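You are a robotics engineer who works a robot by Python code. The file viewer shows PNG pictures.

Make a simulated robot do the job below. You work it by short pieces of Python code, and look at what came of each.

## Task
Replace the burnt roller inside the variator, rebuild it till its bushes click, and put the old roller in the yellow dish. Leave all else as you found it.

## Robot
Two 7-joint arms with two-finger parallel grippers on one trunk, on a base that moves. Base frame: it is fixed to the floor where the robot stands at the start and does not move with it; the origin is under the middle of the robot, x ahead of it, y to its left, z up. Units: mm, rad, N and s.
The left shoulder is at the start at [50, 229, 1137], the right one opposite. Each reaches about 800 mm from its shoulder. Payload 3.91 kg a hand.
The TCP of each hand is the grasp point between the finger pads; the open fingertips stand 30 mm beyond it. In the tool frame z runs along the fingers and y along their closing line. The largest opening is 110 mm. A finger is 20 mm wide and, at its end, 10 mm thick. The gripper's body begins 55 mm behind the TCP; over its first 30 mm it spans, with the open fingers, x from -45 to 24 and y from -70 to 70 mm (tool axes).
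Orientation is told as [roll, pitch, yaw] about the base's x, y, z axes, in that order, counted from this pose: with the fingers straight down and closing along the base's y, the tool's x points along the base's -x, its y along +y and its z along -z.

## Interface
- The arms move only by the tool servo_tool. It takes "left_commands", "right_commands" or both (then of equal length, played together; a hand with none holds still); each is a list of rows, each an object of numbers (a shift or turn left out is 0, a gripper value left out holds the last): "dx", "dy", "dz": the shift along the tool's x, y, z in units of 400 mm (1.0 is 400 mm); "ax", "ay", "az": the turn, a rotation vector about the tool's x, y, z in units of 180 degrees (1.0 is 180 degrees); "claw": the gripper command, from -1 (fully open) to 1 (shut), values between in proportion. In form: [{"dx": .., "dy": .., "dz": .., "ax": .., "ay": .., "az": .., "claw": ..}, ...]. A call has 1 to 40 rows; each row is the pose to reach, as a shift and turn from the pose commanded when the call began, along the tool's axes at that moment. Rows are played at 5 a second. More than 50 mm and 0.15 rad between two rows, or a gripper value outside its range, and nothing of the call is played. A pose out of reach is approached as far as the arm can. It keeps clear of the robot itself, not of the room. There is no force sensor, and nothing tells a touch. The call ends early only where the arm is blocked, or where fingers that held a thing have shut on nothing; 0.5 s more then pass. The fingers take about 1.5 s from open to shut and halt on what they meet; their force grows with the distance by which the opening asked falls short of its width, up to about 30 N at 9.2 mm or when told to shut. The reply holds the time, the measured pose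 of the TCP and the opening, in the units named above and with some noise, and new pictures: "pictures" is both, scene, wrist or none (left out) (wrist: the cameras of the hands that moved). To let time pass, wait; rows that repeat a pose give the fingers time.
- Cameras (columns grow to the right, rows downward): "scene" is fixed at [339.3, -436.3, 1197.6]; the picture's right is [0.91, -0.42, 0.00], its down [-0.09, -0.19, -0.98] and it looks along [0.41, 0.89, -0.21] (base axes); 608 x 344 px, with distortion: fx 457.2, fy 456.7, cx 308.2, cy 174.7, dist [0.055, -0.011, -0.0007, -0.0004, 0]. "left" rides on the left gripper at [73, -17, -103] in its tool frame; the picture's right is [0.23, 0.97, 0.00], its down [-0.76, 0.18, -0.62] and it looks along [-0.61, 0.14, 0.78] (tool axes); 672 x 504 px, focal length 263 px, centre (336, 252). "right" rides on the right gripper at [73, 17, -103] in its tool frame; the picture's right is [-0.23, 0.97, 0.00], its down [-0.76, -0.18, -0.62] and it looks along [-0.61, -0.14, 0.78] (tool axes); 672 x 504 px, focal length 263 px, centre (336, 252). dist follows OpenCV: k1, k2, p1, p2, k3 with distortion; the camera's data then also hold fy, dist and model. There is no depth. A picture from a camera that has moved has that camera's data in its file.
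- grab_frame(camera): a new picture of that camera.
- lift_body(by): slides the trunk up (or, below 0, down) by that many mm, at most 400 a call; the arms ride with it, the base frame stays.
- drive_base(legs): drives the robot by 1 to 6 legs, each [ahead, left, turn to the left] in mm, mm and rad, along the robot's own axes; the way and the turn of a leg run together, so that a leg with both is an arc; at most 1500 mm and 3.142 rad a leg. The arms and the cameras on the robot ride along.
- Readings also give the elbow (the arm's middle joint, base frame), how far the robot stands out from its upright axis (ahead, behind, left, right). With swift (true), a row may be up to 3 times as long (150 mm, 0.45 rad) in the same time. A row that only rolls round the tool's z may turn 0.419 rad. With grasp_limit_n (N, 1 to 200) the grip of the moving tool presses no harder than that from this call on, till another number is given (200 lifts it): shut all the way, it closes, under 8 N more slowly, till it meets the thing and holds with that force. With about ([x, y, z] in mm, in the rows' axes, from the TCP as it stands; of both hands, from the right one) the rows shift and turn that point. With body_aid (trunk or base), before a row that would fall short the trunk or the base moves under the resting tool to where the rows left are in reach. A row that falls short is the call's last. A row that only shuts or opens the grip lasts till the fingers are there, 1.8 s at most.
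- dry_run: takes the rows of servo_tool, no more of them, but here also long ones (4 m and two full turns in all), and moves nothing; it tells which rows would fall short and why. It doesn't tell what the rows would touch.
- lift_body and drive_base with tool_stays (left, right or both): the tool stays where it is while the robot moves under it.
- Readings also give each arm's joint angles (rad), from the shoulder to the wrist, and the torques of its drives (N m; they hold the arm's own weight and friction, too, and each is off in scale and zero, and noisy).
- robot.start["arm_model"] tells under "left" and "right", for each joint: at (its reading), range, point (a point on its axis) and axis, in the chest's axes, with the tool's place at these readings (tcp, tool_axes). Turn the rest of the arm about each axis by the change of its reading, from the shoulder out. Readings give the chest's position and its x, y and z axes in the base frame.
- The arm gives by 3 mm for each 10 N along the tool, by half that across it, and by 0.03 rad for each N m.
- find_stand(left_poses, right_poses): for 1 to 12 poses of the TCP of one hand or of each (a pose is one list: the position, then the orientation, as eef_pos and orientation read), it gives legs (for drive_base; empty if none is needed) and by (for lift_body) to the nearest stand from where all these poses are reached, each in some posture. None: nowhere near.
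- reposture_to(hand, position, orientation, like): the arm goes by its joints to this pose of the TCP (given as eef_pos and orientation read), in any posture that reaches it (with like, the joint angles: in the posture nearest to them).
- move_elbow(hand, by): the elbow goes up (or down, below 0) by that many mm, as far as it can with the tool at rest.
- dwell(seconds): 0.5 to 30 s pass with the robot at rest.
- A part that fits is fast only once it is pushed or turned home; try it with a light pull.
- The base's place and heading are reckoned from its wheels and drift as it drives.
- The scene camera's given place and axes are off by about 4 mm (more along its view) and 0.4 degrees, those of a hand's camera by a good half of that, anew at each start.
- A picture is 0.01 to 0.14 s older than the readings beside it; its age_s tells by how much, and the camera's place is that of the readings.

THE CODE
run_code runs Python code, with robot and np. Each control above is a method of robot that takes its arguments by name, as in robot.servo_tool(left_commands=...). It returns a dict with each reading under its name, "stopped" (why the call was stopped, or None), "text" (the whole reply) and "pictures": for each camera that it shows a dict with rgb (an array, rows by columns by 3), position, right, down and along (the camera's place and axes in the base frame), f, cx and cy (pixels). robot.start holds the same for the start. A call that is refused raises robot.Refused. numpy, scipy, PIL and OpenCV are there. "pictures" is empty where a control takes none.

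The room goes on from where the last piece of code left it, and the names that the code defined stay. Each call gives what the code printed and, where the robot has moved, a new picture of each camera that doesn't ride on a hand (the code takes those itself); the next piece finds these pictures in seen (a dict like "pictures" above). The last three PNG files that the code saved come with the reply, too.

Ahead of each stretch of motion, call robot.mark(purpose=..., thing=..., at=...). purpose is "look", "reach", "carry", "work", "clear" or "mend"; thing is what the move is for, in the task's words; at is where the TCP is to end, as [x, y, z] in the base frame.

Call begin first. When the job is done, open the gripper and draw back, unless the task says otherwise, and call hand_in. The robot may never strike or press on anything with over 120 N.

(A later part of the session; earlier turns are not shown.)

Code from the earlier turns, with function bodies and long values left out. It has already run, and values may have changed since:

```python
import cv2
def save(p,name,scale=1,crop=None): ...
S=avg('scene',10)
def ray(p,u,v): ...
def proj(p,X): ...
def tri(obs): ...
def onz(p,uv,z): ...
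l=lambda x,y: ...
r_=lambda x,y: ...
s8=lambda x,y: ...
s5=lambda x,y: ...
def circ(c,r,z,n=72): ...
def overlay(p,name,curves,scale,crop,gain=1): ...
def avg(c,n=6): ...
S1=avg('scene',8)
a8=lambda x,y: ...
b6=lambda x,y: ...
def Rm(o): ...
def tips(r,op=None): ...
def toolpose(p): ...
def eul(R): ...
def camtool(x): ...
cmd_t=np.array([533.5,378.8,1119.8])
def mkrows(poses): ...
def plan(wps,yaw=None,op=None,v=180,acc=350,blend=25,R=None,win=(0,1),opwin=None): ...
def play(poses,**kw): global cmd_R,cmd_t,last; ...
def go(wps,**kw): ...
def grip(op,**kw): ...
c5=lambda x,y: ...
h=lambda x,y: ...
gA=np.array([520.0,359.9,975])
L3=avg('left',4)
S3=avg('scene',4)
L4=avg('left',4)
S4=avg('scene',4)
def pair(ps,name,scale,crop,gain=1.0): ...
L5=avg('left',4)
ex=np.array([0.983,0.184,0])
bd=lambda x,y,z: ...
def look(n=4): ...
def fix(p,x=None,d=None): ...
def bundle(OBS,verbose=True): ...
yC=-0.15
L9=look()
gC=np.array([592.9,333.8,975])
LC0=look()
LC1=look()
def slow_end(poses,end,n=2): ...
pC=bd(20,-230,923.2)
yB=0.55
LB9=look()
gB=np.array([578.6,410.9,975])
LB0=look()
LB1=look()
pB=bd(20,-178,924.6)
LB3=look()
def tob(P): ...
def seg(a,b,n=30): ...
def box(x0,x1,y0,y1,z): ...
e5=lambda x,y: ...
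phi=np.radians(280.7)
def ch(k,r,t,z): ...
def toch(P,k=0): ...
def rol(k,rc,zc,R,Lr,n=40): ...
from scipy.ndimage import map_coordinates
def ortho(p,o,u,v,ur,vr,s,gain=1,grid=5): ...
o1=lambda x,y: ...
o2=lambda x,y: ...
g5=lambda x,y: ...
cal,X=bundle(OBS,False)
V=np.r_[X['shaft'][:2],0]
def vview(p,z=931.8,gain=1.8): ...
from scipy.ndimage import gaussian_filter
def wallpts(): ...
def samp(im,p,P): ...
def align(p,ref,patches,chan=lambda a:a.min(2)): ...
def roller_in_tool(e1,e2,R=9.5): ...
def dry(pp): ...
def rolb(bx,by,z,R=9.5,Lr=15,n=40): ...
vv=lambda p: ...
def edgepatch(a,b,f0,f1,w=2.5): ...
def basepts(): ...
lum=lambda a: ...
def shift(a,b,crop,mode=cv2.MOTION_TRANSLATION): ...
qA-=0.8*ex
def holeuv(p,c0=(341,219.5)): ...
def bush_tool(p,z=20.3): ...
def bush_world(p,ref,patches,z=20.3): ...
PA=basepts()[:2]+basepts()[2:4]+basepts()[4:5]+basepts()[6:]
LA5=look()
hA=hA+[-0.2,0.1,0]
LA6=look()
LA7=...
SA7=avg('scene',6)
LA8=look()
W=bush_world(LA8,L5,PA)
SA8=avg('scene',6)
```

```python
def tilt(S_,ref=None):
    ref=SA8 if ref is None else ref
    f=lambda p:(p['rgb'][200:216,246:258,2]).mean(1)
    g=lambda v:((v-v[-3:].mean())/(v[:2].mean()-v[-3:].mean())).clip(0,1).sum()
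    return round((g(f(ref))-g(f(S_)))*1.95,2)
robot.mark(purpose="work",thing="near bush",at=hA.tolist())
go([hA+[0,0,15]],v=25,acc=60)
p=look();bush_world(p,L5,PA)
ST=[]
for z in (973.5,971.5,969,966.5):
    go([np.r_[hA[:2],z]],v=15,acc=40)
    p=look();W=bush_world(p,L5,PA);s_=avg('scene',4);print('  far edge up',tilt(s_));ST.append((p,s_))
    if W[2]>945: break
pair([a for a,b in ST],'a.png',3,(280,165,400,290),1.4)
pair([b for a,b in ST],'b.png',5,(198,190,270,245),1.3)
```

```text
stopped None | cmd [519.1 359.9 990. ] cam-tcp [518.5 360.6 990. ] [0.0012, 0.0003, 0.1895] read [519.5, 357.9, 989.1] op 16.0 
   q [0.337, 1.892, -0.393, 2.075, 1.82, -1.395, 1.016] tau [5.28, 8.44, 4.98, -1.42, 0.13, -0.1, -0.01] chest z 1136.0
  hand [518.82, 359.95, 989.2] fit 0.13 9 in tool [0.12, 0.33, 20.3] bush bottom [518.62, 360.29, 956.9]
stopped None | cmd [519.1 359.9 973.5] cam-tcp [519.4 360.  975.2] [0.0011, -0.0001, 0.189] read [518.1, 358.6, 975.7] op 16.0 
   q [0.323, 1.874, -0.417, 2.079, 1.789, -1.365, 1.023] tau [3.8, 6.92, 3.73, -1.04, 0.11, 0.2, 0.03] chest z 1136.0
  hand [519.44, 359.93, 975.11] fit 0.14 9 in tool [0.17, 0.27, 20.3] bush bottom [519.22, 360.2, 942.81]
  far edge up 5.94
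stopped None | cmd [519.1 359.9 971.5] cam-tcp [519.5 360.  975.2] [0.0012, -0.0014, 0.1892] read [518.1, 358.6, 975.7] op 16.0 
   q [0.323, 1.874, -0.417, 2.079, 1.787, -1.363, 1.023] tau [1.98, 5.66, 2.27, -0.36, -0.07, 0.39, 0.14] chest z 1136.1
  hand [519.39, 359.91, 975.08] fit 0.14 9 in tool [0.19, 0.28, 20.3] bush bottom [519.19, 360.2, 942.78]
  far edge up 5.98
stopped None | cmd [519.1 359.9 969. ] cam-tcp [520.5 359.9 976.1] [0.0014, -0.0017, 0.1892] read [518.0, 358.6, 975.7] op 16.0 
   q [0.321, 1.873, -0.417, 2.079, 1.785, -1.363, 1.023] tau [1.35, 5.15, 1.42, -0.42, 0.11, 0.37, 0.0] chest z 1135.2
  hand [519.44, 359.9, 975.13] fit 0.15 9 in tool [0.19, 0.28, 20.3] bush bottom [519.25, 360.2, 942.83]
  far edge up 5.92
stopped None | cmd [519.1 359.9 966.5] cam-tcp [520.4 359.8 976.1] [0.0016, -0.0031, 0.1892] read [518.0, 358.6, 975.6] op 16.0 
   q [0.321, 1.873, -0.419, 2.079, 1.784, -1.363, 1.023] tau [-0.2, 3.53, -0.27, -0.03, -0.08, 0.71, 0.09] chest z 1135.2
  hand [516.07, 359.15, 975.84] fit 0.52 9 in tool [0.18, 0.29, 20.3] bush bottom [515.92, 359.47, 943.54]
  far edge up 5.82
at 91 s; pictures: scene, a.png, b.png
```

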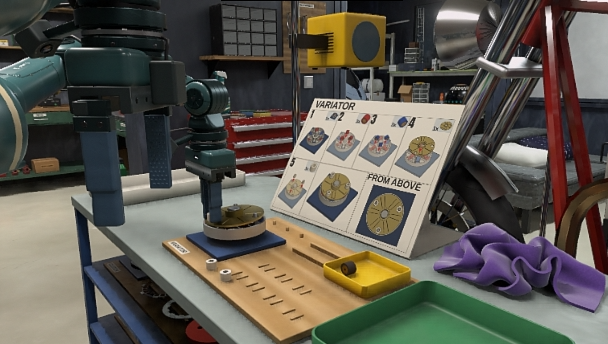

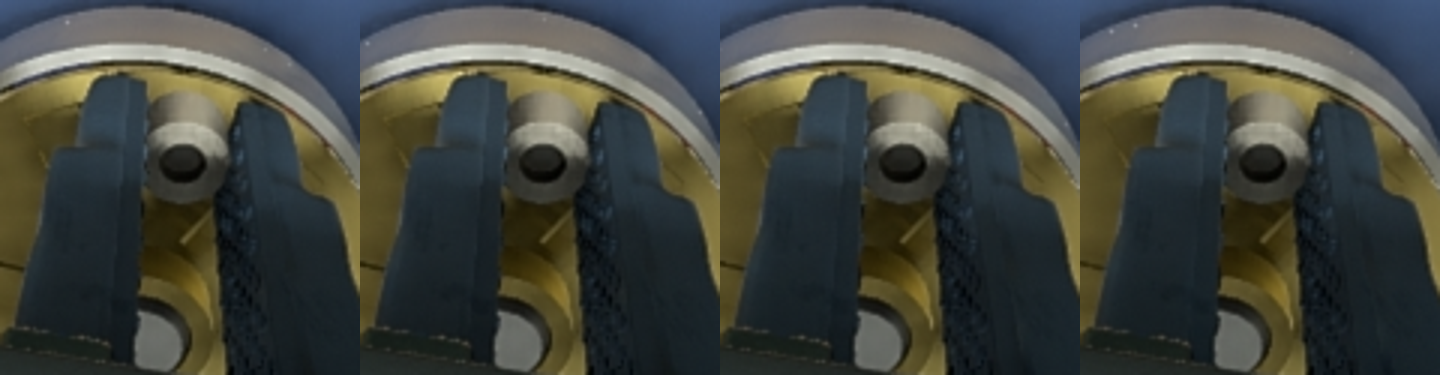

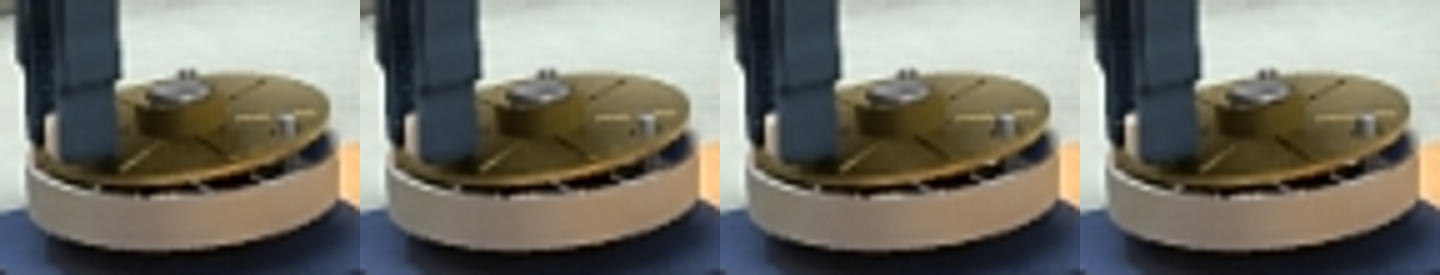

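```python
for z in (975.0,975.7):
    go([np.r_[hA[:2],z]],v=15,acc=40)
    p=look();W=bush_world(p,L5,PA);s_=avg('scene',4);print('  far edge up',tilt(s_));ST.append((p,s_))
pair([b for a,b in ST[-3:]],'b.png',7,(198,190,270,245),1.3)
```

```text
stopped None | cmd [519.1 359.9 975. ] cam-tcp [520.3 361.  975.9] [0.0004, 0.0023, 0.1899] read [518.1, 358.6, 975.6] op 16.0 
   q [0.323, 1.874, -0.417, 2.079, 1.789, -1.367, 1.023] tau [5.13, 8.28, 4.0, -1.04, 0.27, -0.04, -0.01] chest z 1136.9
  hand [519.55, 360.02, 975.05] fit 0.13 9 in tool [0.17, 0.29, 20.3] bush bottom [519.25, 360.27, 942.75]
  far edge up 5.85
stopped None | cmd [519.1 359.9 975.7] cam-tcp [520.4 360.9 976. ] [0.0003, 0.0033, 0.19] read [518.2, 358.6, 975.7] op 16.0 
   q [0.323, 1.874, -0.417, 2.079, 1.791, -1.367, 1.023] tau [5.24, 8.64, 4.74, -0.76, 0.1, 0.05, 0.04] chest z 1137.0
  hand [519.56, 360.02, 975.07] fit 0.13 9 in tool [0.17, 0.29, 20.3] bush bottom [519.23, 360.26, 942.77]
  far edge up 5.85
at 93 s; pictures: scene, b.png
```

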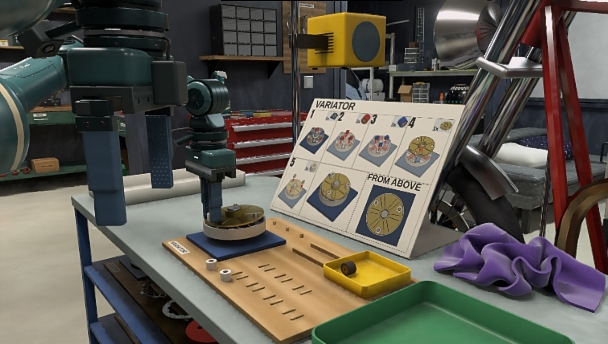

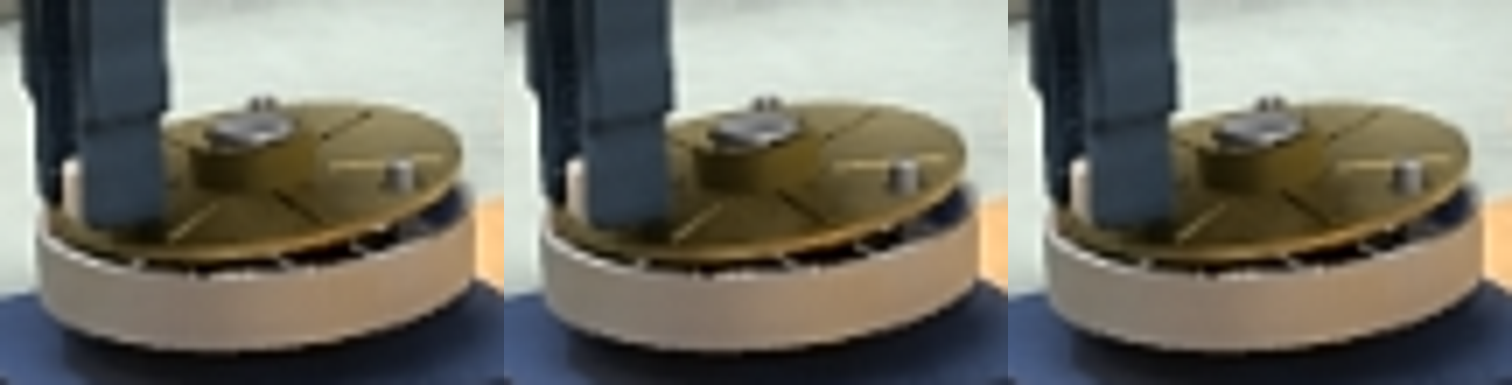

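```python
print('first try tilt',tilt(SA7))
robot.mark(purpose="clear",thing="near bush",at=cmd_t.tolist())
grip(30)
LA9=look(8);SA9=avg('scene',8);W=bush_world(LA9,L5,PA);print('  far edge up',tilt(SA9))
bush_world(L3,L5,PA)
pair([L3,LA9],'a.png',6,(285,160,405,290),1.4)
pair([S3,SA9],'b.png',9,(198,190,270,245),1.3)
```

```text
first try tilt 5.93
stopped None | cmd [519.1 359.9 975.7] cam-tcp [520.3 361.  976.1] [0.0001, 0.0034, 0.19] read [518.1, 358.6, 975.8] op 29.7 
   q [0.323, 1.874, -0.417, 2.079, 1.791, -1.367, 1.023] tau [5.3, 8.65, 4.56, -1.14, 0.02, -0.01, 0.06] chest z 1137.1
  hand [519.54, 360.01, 975.19] fit 0.13 9 in tool [0.18, 0.26, 20.3] bush bottom [519.2, 360.22, 942.89]
  far edge up 5.76
  hand [520.26, 360.27, 974.83] fit 0.12 9 in tool [0.97, 0.11, 20.3] bush bottom [519.24, 360.37, 942.53]
at 94 s; pictures: scene, a.png, b.png
```

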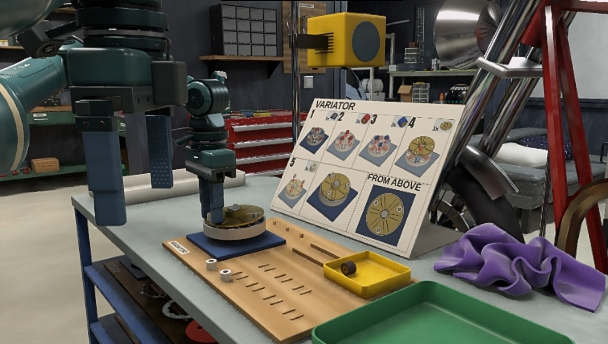

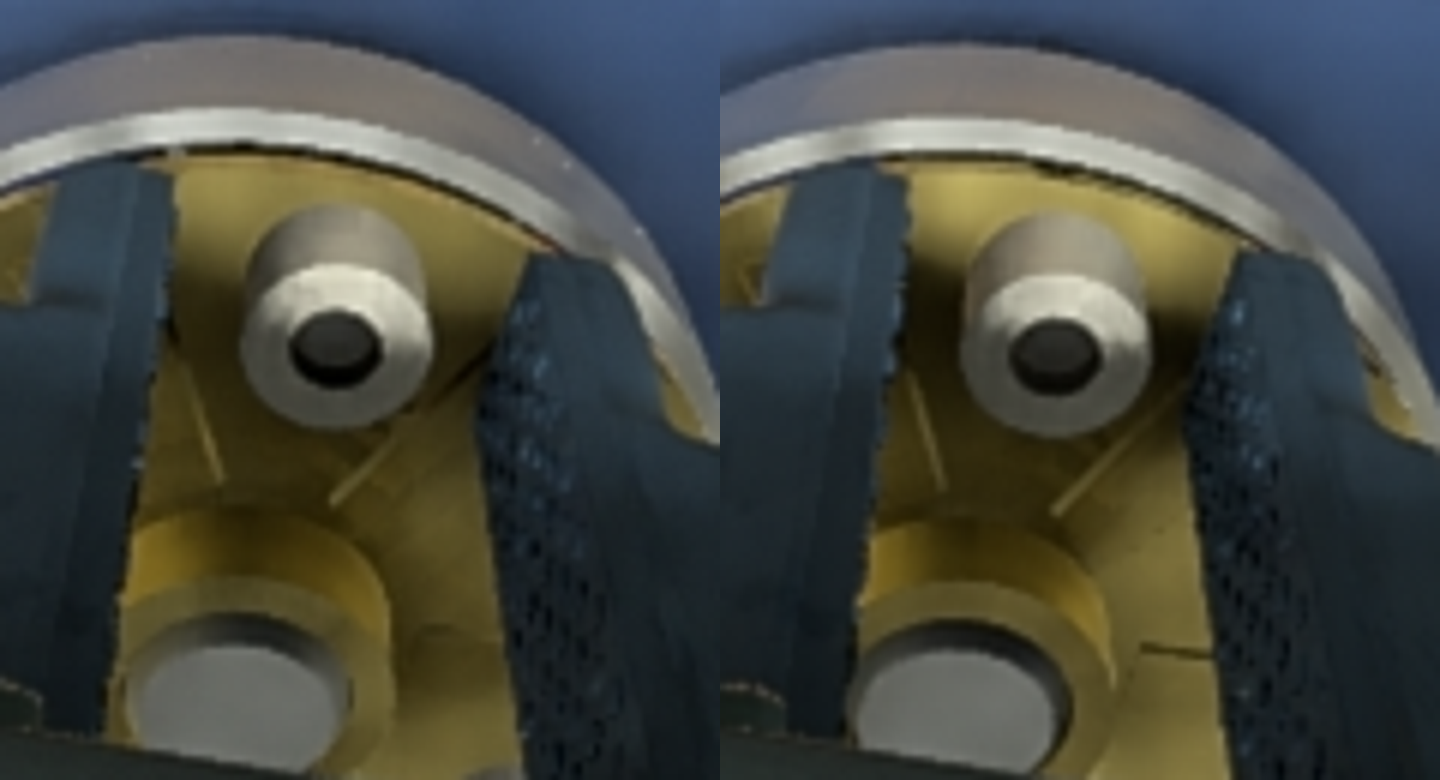

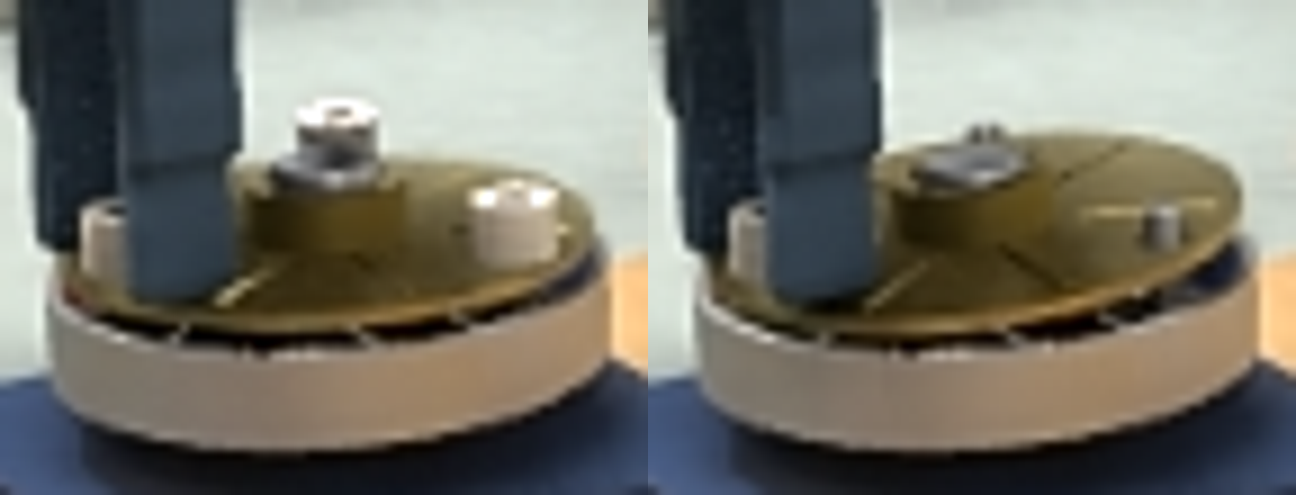

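```python
qB=pB.copy();qB[2]=925.0
robot.mark(purpose="reach",thing="second bush",at=qB.tolist())
play(slow_end(plan([hA+[0,0,28],qB+[0,0,70],qB+[0,0,5]],blend=16),qB))
LC4=look();SC4=avg('scene',10)
print(bush_tool(LC4),'tilt',tilt(SC4))
pair([LB3,LC4],'a.png',7,(300,170,390,260),1.6)
pair([S1,SC4],'b.png',9,(198,190,270,245),1.3)
```

```text
stopped None | cmd [492.1 264.2 925. ] cam-tcp [492.5 264.8 924.3] [0.0003, 0.0013, 0.1908] read [491.5, 262.7, 924.0] op 29.7 
   q [-0.482, 1.997, 0.215, 2.208, 1.717, -1.112, 1.398] tau [8.13, 5.19, 3.83, -0.85, 0.03, 0.03, -0.04] chest z 1136.8
[-0.7  0.5 20.3] tilt 6.21
at 96 s; pictures: scene, a.png, b.png
```

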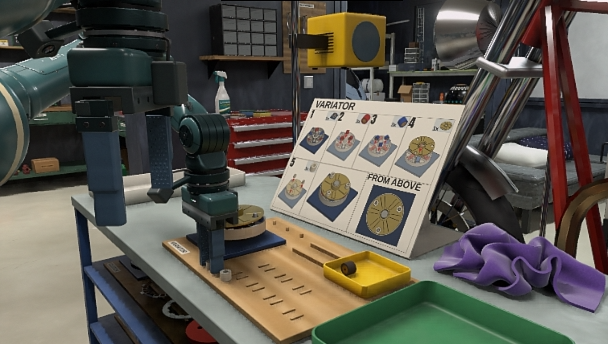

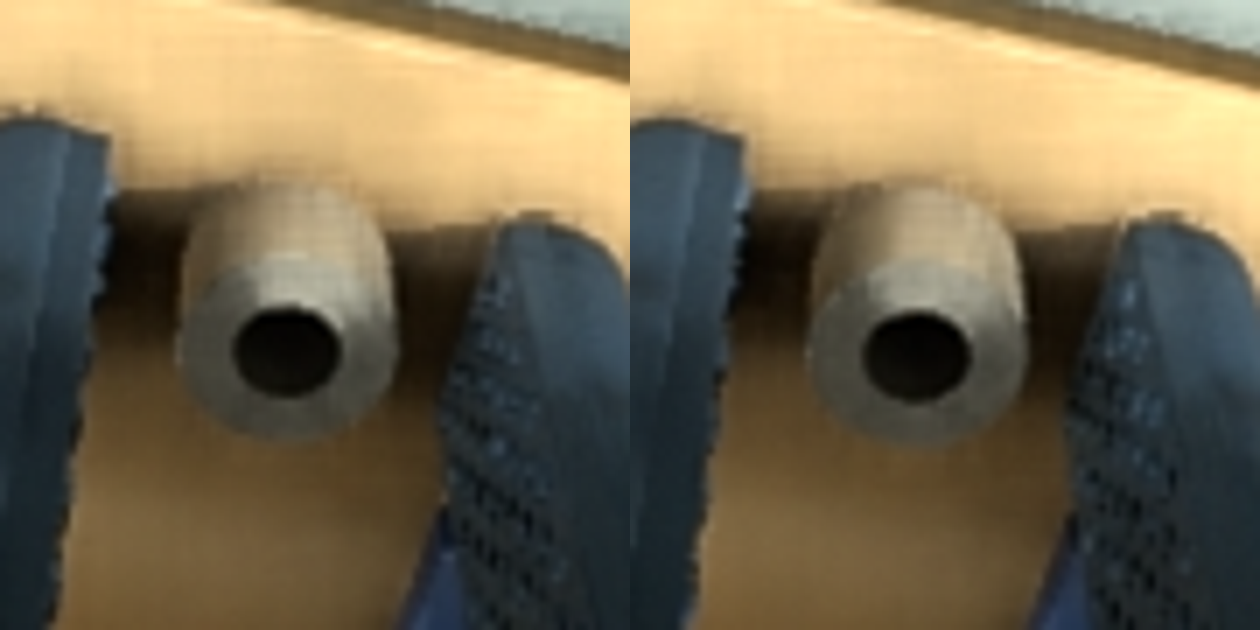

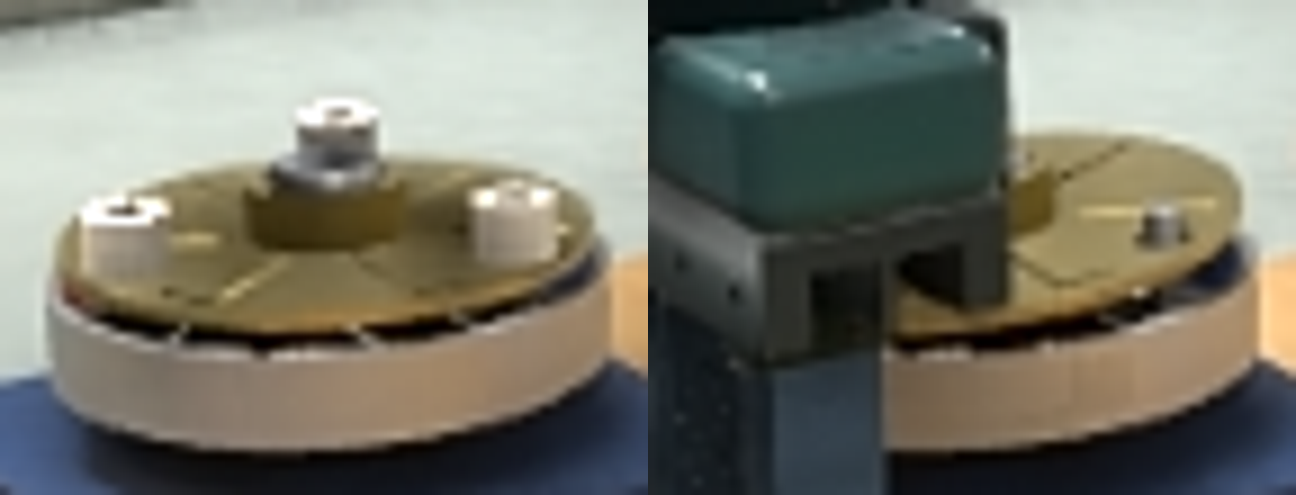

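```python
grip(0)
hC=gC+[-0.4,0,0]
robot.mark(purpose="carry",thing="second bush",at=hC.tolist())
go([qB+[0,0,82],hC+[0,0,32],hC+[0,0,16]],yaw=yC,win=(0.2,0.85),v=150,acc=260,blend=25)
LC5=look();SC5=avg('scene',10)
PC=[edgepatch(X['blueNR'],X['blueFR'],*f) for f in ((0.08,0.25),(0.25,0.45))]+[edgepatch(X['blueNL'],X['blueFL'],0.1,0.25)]
PC+=[edgepatch(bd(169,-283,896),bd(169,-195,896),*f,4) for f in ((0,0.45),(0.55,1.05))]+[edgepatch(bd(60,0,890),bd(250,0,890),*f,3) for f in ((0,0.2),(0.2,0.35),(0.75,0.95))]
def ringpatch(c,r,z,a0,a1,w=2): return np.array([[c[0]+(r+s)*np.cos(a),c[1]+(r+s)*np.sin(a),z] for a in np.radians(np.linspace(a0,a1,25)) for s in np.linspace(-w,w,13)])
PC+=[ringpatch(V,58.8,934,a,a+20,1.5) for a in (180,205,230)]
for p in (LC0,LC1,LC5): W=bush_world(p,L9,PC)
print(X['C'])
pair([LC1,LC5],'a.png',3,(280,0,520,260),1.3)
pair([S1,SC5],'b.png',9,(198,190,270,245),1.1)
```

```text
stopped None | cmd [492.1 264.2 925. ] cam-tcp [492.5 264.9 924.3] [0.0001, 0.0013, 0.1907] read [491.5, 262.7, 924.0] op 15.9 
   q [-0.482, 1.997, 0.215, 2.208, 1.717, -1.112, 1.398] tau [7.65, 5.46, 3.73, -0.94, 0.07, -0.02, 0.05] chest z 1136.8
stopped None | cmd [592.5 333.8 991. ] cam-tcp [593.2 334.2 988.4] [0.0028, 0.003, -0.1521] read [592.2, 332.9, 990.7] op 15.9 
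   q [-0.389, 1.946, 0.26, 1.787, 1.883, -1.36, 0.609] tau [8.11, 7.22, 4.82, -1.69, 0.08, 0.07, 0.0] chest z 1136.8
  hand [592.84, 333.69, 975.16] fit 0.14 11 in tool [-0.12, 0.39, 20.3] bush bottom [592.95, 334.11, 942.86]
  hand [594.36, 334.15, 1001.09] fit 0.14 11 in tool [-0.14, 0.4, 20.3] bush bottom [594.51, 334.58, 968.79]
  hand [592.5, 333.83, 991.02] fit 0.16 11 in tool [-0.7, 0.3, 20.3] bush bottom [593.16, 334.13, 958.72]
[592.7 334.1 954.7]
at 99 s; pictures: scene, a.png, b.png
```

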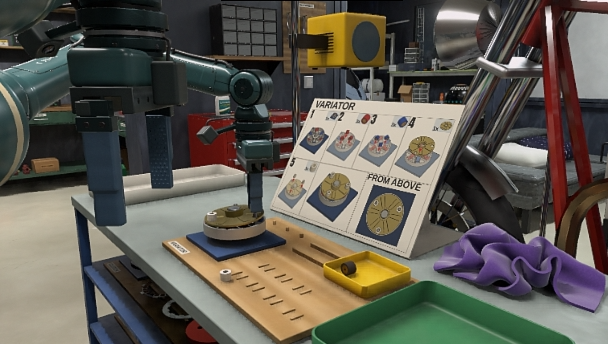

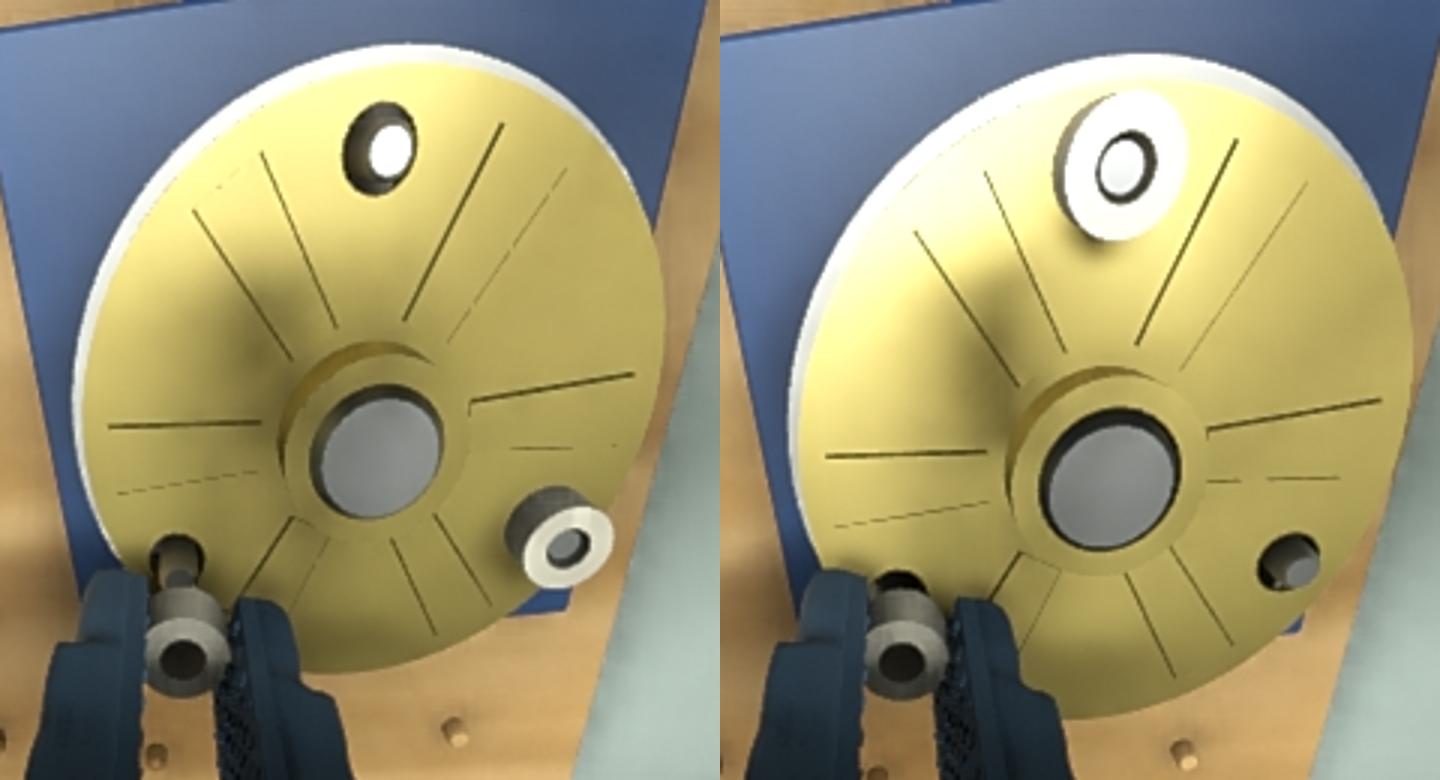

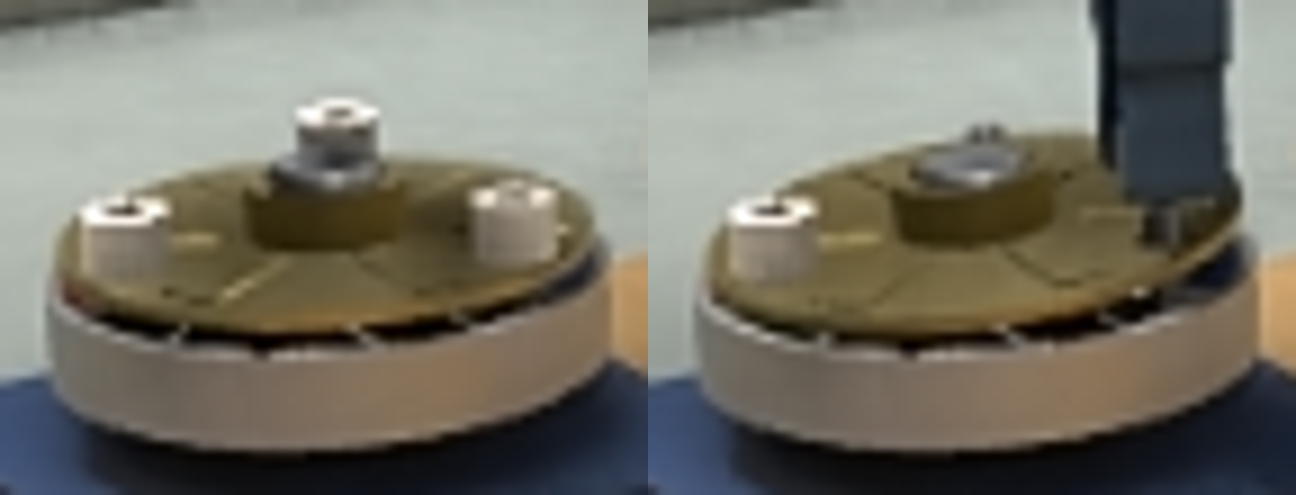

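```python
def topA(S_):
    g=S_['rgb'][210:218,206:218,2];w=np.clip(g-150,0,None);w[:2,:4]=0
    return (w.sum(1)*np.arange(8)).sum()/w.sum()
def gaugeA(S_):
    try: return round(-shift(S1,S_,(206,210,219,219))[1][1]*1.9,2)
    except Exception as e: return None
print('A height vs start',gaugeA(S),gaugeA(SC5))
hC=hC+[-0.25,0,0]
STC=[]
for z in (980.5,977.5,975.6):
    if z<980: robot.mark(purpose="work",thing="second bush",at=hC.tolist())
    go([np.r_[hC[:2],z]],v=12,acc=40)
    p=look();W=bush_world(p,L9,PC);s_=avg('scene',8);print('  A height',gaugeA(s_));STC.append((p,s_))
    if W[2]>950: break
pair([a for a,b in STC],'a.png',2,(280,0,520,260),1.1)
pair([b for a,b in STC],'b.png',7,(198,190,270,245),1.2)
```

```text
A height vs start 0.11 -0.42
stopped None | cmd [592.2 333.8 980.5] cam-tcp [593.  335.4 980.1] [0.0043, 0.0046, -0.1492] read [591.1, 332.6, 979.8] op 15.9 
   q [-0.407, 1.939, 0.253, 1.794, 1.869, -1.335, 0.614] tau [7.77, 7.41, 4.67, -1.5, -0.02, 0.06, 0.04] chest z 1136.8
  hand [592.21, 333.78, 980.29] fit 0.23 11 in tool [-0.71, 0.3, 20.3] bush bottom [592.83, 334.13, 947.99]
  A height -0.4
stopped None | cmd [592.2 333.8 977.5] cam-tcp [593.5 333.6 976.8] [0.003, 0.0035, -0.151] read [591.2, 333.4, 977.3] op 15.9 
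   q [-0.414, 1.937, 0.253, 1.794, 1.866, -1.328, 0.616] tau [7.78, 7.4, 5.02, -1.42, 0.09, 0.08, 0.02] chest z 1136.8
  hand [592.02, 333.88, 977.85] fit 0.15 11 in tool [-0.7, 0.3, 20.3] bush bottom [592.67, 334.18, 945.55]
  A height 0.04
stopped None | cmd [592.2 333.8 975.6] cam-tcp [592.2 334.6 975.6] [0.0023, 0.0029, -0.1494] read [592.2, 332.8, 975.5] op 15.9 
   q [-0.417, 1.937, 0.251, 1.796, 1.864, -1.323, 0.616] tau [7.58, 7.19, 4.4, -1.33, 0.07, 0.02, 0.05] chest z 1136.9
  hand [592.01, 334.01, 976.02] fit 0.14 11 in tool [-0.71, 0.31, 20.3] bush bottom [592.68, 334.3, 943.72]
  A height 0.0
at 102 s; pictures: scene, a.png, b.png
```

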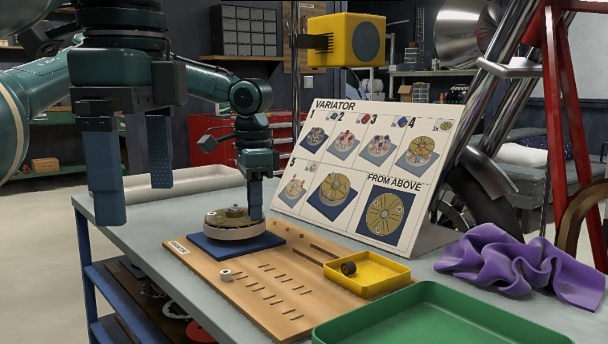

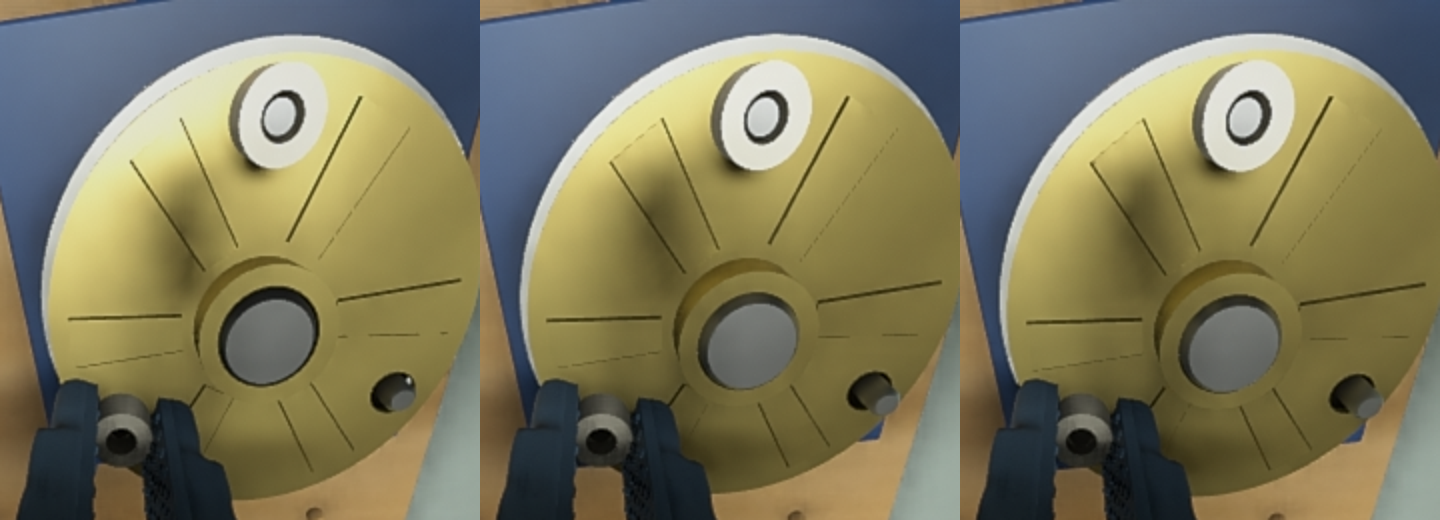

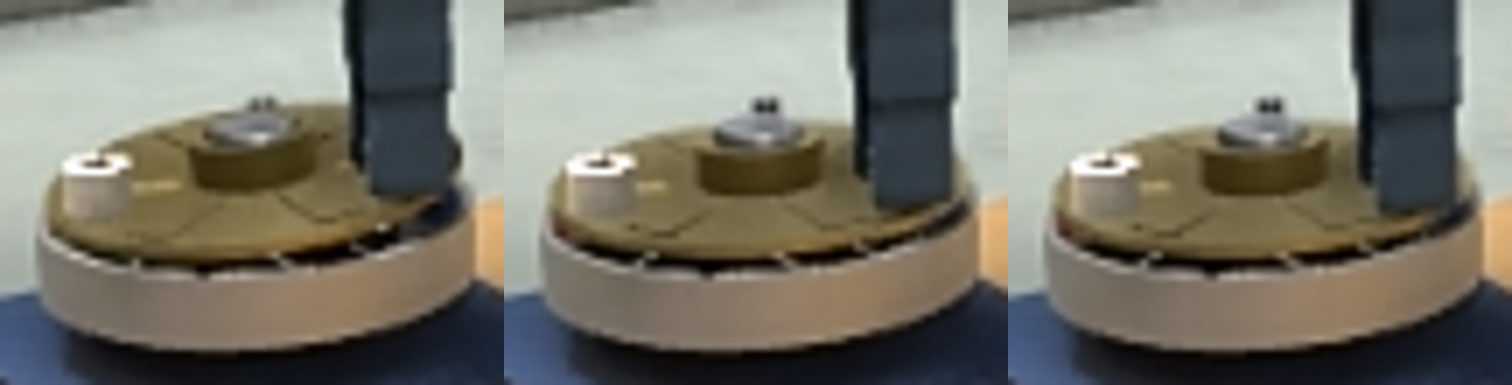

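```python
robot.mark(purpose="clear",thing="second bush",at=cmd_t.tolist())
grip(29)
LC6=look();SC6=avg('scene',8)
qC=pC.copy();qC[2]=925.0
robot.mark(purpose="reach",thing="third bush",at=qC.tolist())
play(slow_end(plan([hC+[0,0,34],qC+[0,0,75],qC+[0,0,5]],yaw=0.19,win=(0.2,0.75),blend=20),qC))
LB4=look()
print(bush_tool(LB4))
pair([LB3,LB4],'a.png',7,(300,170,390,260),1.6)
```

```text
stopped None | cmd [592.2 333.8 975.6] cam-tcp [592.7 334.8 974.8] [0.003, 0.0026, -0.1498] read [591.6, 333.4, 974.4] op 29.6 
   q [-0.419, 1.937, 0.251, 1.796, 1.862, -1.321, 0.618] tau [8.06, 7.45, 4.8, -1.61, 0.06, -0.06, 0.03] chest z 1136.8
stopped None | cmd [501.7 213.1 925. ] cam-tcp [502.2 213.2 924.7] [-0.0003, 0.0031, 0.1907] read [500.0, 211.3, 923.7] op 29.7 
   q [-0.66, 2.241, 0.349, 2.138, 1.847, -0.962, 1.464] tau [9.47, 3.11, 3.63, -1.73, 0.05, 0.06, 0.05] chest z 1136.8
[-0.  -0.1 20.3]
at 105 s; pictures: scene, a.png
```

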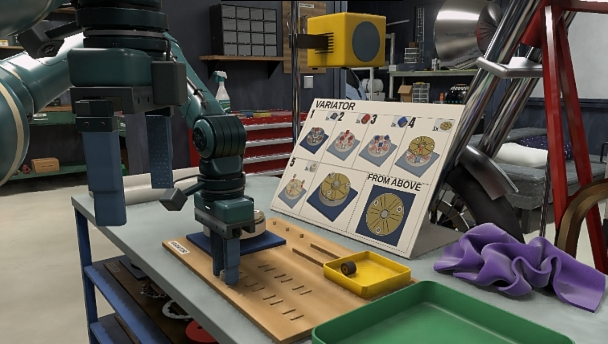

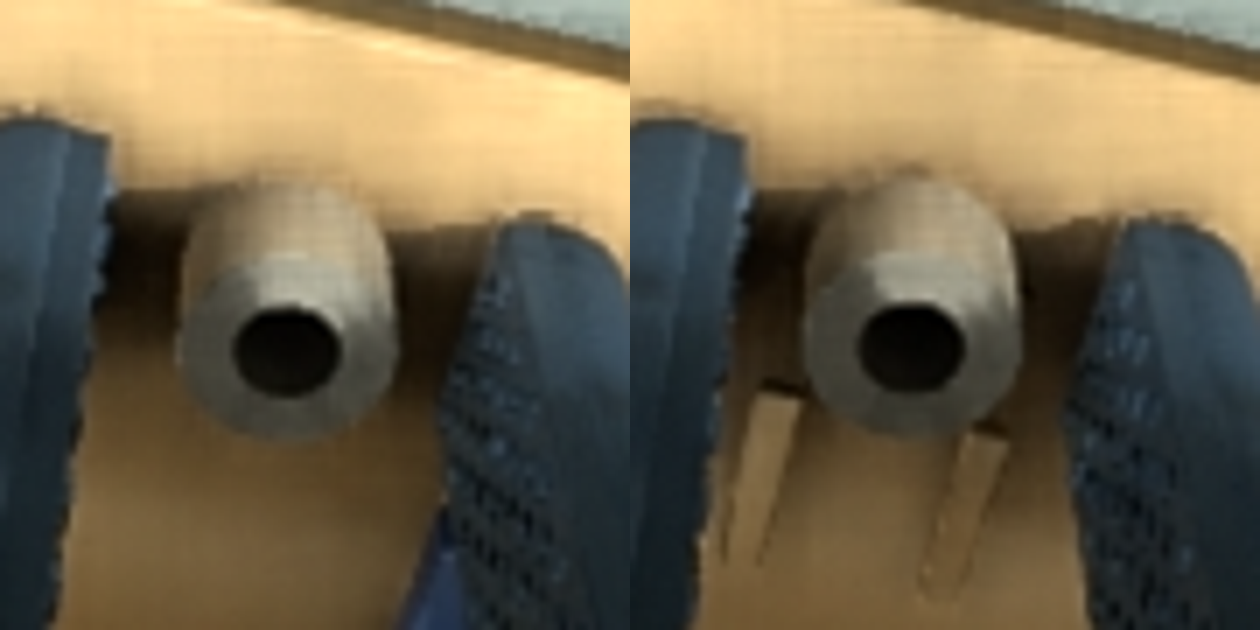

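```python
grip(0)
hB=gB+[0.1,0.1,0]
robot.mark(purpose="carry",thing="third bush",at=hB.tolist())
go([qC+[0,0,82],hB+[0,0,34],hB+[0,0,16]],yaw=yB,win=(0.2,0.85),v=160,acc=260,blend=30)
LB5=look();SB5=avg('scene',8)
PB=[edgepatch(X['blueNR'],X['blueFR'],*f) for f in ((0.8,0.98),)]+[edgepatch(X['blueNL'],X['blueFL'],*f) for f in ((0.02,0.17),(0.17,0.33))]+[edgepatch(X['blueNL'],X['blueNR'],*f) for f in ((0.02,0.17),(0.17,0.3))]
PB+=[edgepatch(X['blueFR'],X['blueFL'],0.02,0.2),edgepatch(bd(169,-260,896),bd(169,-195,896),0,1.05,4),edgepatch(X['lab2'],X['lab4'],0.02,0.4),edgepatch(X['lab2'],X['lab1'],0.1,0.9)]
for p in (LB0,LB1,LB5): W=bush_world(p,LB9,PB)
print(X['B'],X['sB'])
pair([LB1,LB5],'a.png',3,(180,0,420,260),1.1)
```

```text
stopped None | cmd [501.7 213.1 925. ] cam-tcp [502.7 213.4 923.7] [0.0015, 0.0003, 0.1914] read [500.0, 211.3, 923.7] op 15.6 
   q [-0.66, 2.244, 0.349, 2.138, 1.843, -0.963, 1.47] tau [10.07, 3.14, 3.74, -1.47, 0.12, -0.02, 0.02] chest z 1136.8
stopped None | cmd [578.7 411.  991. ] cam-tcp [579.8 410.1 990.5] [0.0053, 0.0002, 0.55] read [578.1, 410.0, 992.2] op 15.6 
   q [0.19, 1.84, -0.278, 1.782, 1.812, -1.445, 1.14] tau [6.38, 10.35, 5.08, -1.08, 0.03, 0.09, 0.08] chest z 1136.4
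  hand [578.02, 410.62, 974.92] fit 0.15 8 in tool [-0.32, 0.35, 20.3] bush bottom [578.17, 411.15, 942.62]
  hand [578.85, 410.92, 1002.71] fit 0.10 8 in tool [-0.36, 0.38, 20.3] bush bottom [578.98, 411.45, 970.41]
  hand [578.56, 411.41, 991.31] fit 0.09 8 in tool [-0.29, 0.26, 20.3] bush bottom [578.58, 411.92, 959.01]
[577.9 410.6 955.2] [578.2 410.6 952.5]
at 109 s; pictures: scene, a.png
```

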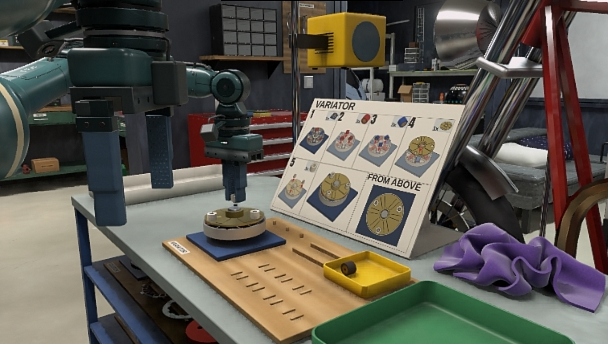

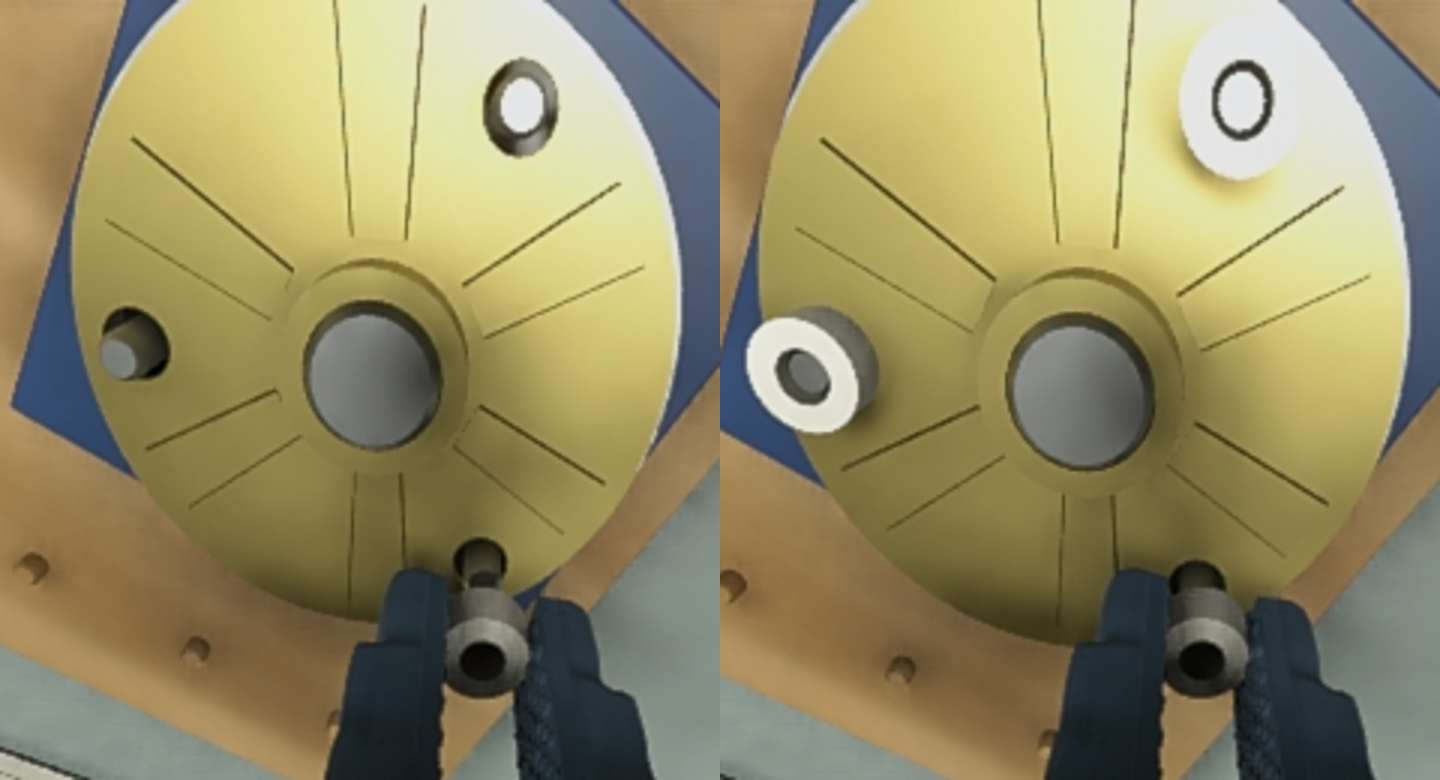

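```python
hB=hB+[-0.35,-0.75,0]
go([hB+[0,0,13],hB+[0,0,5]],v=12,acc=40,blend=1)
p=look();W=bush_world(p,LB9,PB)
if W[2]<949:
    go([hB+[0,0,0.5]],v=12,acc=40)
    p=look();W=bush_world(p,LB9,PB)
LB6=p
pair([LB0,LB6],'a.png',6,(285,160,405,290),1.3)
```

```text
stopped None | cmd [578.4 410.2 980. ] cam-tcp [579.  410.5 979.7] [0.0067, -0.001, 0.55] read [578.0, 409.3, 980.4] op 15.6 
   q [0.183, 1.826, -0.293, 1.789, 1.794, -1.422, 1.148] tau [6.43, 9.59, 5.19, -0.96, 0.01, 0.04, -0.05] chest z 1136.4
  hand [578.29, 410.51, 979.73] fit 0.12 8 in tool [-0.26, 0.25, 20.3] bush bottom [578.3, 411.06, 947.44]
stopped None | cmd [578.4 410.2 975.5] cam-tcp [579.7 410.9 976.5] [0.0048, 0.0006, 0.5491] read [578.3, 409.8, 976.2] op 15.6 
   q [0.183, 1.822, -0.302, 1.789, 1.789, -1.414, 1.148] tau [5.74, 9.57, 4.04, -0.75, 0.2, 0.03, 0.06] chest z 1136.4
  hand [578.35, 410.72, 976.21] fit 0.15 8 in tool [-0.25, 0.22, 20.3] bush bottom [578.35, 411.16, 943.92]
at 112 s; pictures: scene, a.png
```

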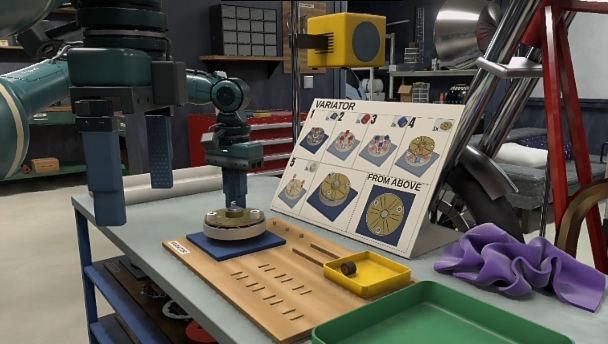

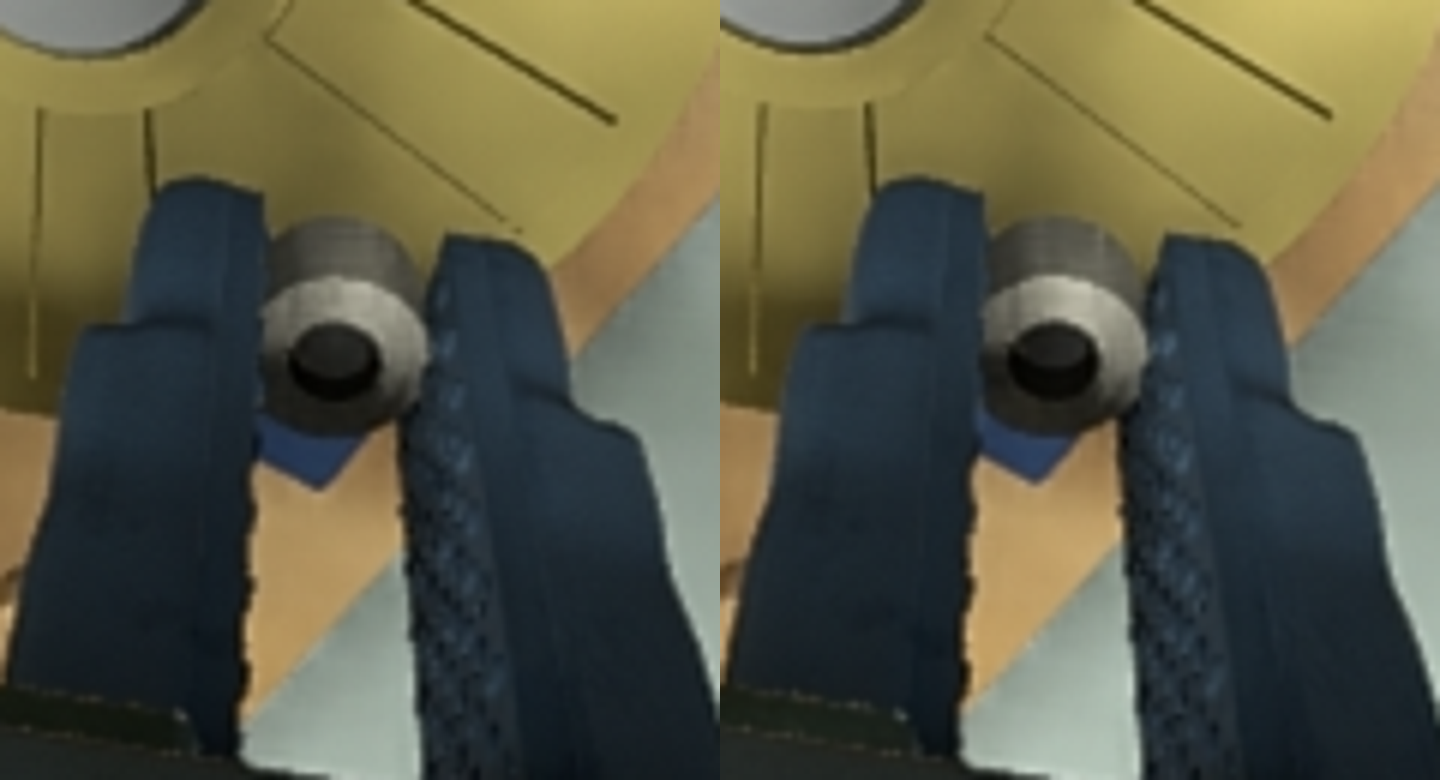

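```python
robot.mark(purpose="clear",thing="third bush",at=cmd_t.tolist())
grip(29)
M=np.array([585.5,372.3,985.]);yM=phi-1.5*np.pi
robot.mark(purpose="reach",thing="far and right bushes",at=M.tolist())
go([hB+[0,0,24],M+[0,0,14],M+[0,0,5]],yaw=yM,op=68,win=(0.28,0.9),opwin=0.3,v=60,acc=150,blend=7)
LM0=look();SM0=avg('scene',8)
overlay(fix(LM0),'a.png',[circ(X[k],8.5,955) for k in 'ABC'],5,(220,50,470,270),1.2)
pair([S1,SM0],'b.png',9,(198,185,270,245),1.2)
print(gaugeA(SM0))
```

```text
stopped None | cmd [578.4 410.2 975.5] cam-tcp [578.6 410.6 974.7] [0.0057, -0.0006, 0.5484] read [578.3, 410.1, 974.1] op 28.8 
   q [0.183, 1.822, -0.305, 1.791, 1.787, -1.412, 1.148] tau [6.16, 9.64, 5.21, -1.42, 0.08, 0.03, 0.05] chest z 1136.3
stopped None | cmd [585.5 372.3 990. ] cam-tcp [587.1 373.  988.7] [0.0023, -0.0, 0.1864] read [585.5, 371.6, 988.0] op 67.5 
   q [-0.143, 1.829, 0.073, 1.794, 1.805, -1.445, 0.881] tau [7.46, 9.71, 5.11, -1.45, 0.12, 0.05, 0.01] chest z 1135.3
0.06
at 114 s; pictures: scene, a.png, b.png
```

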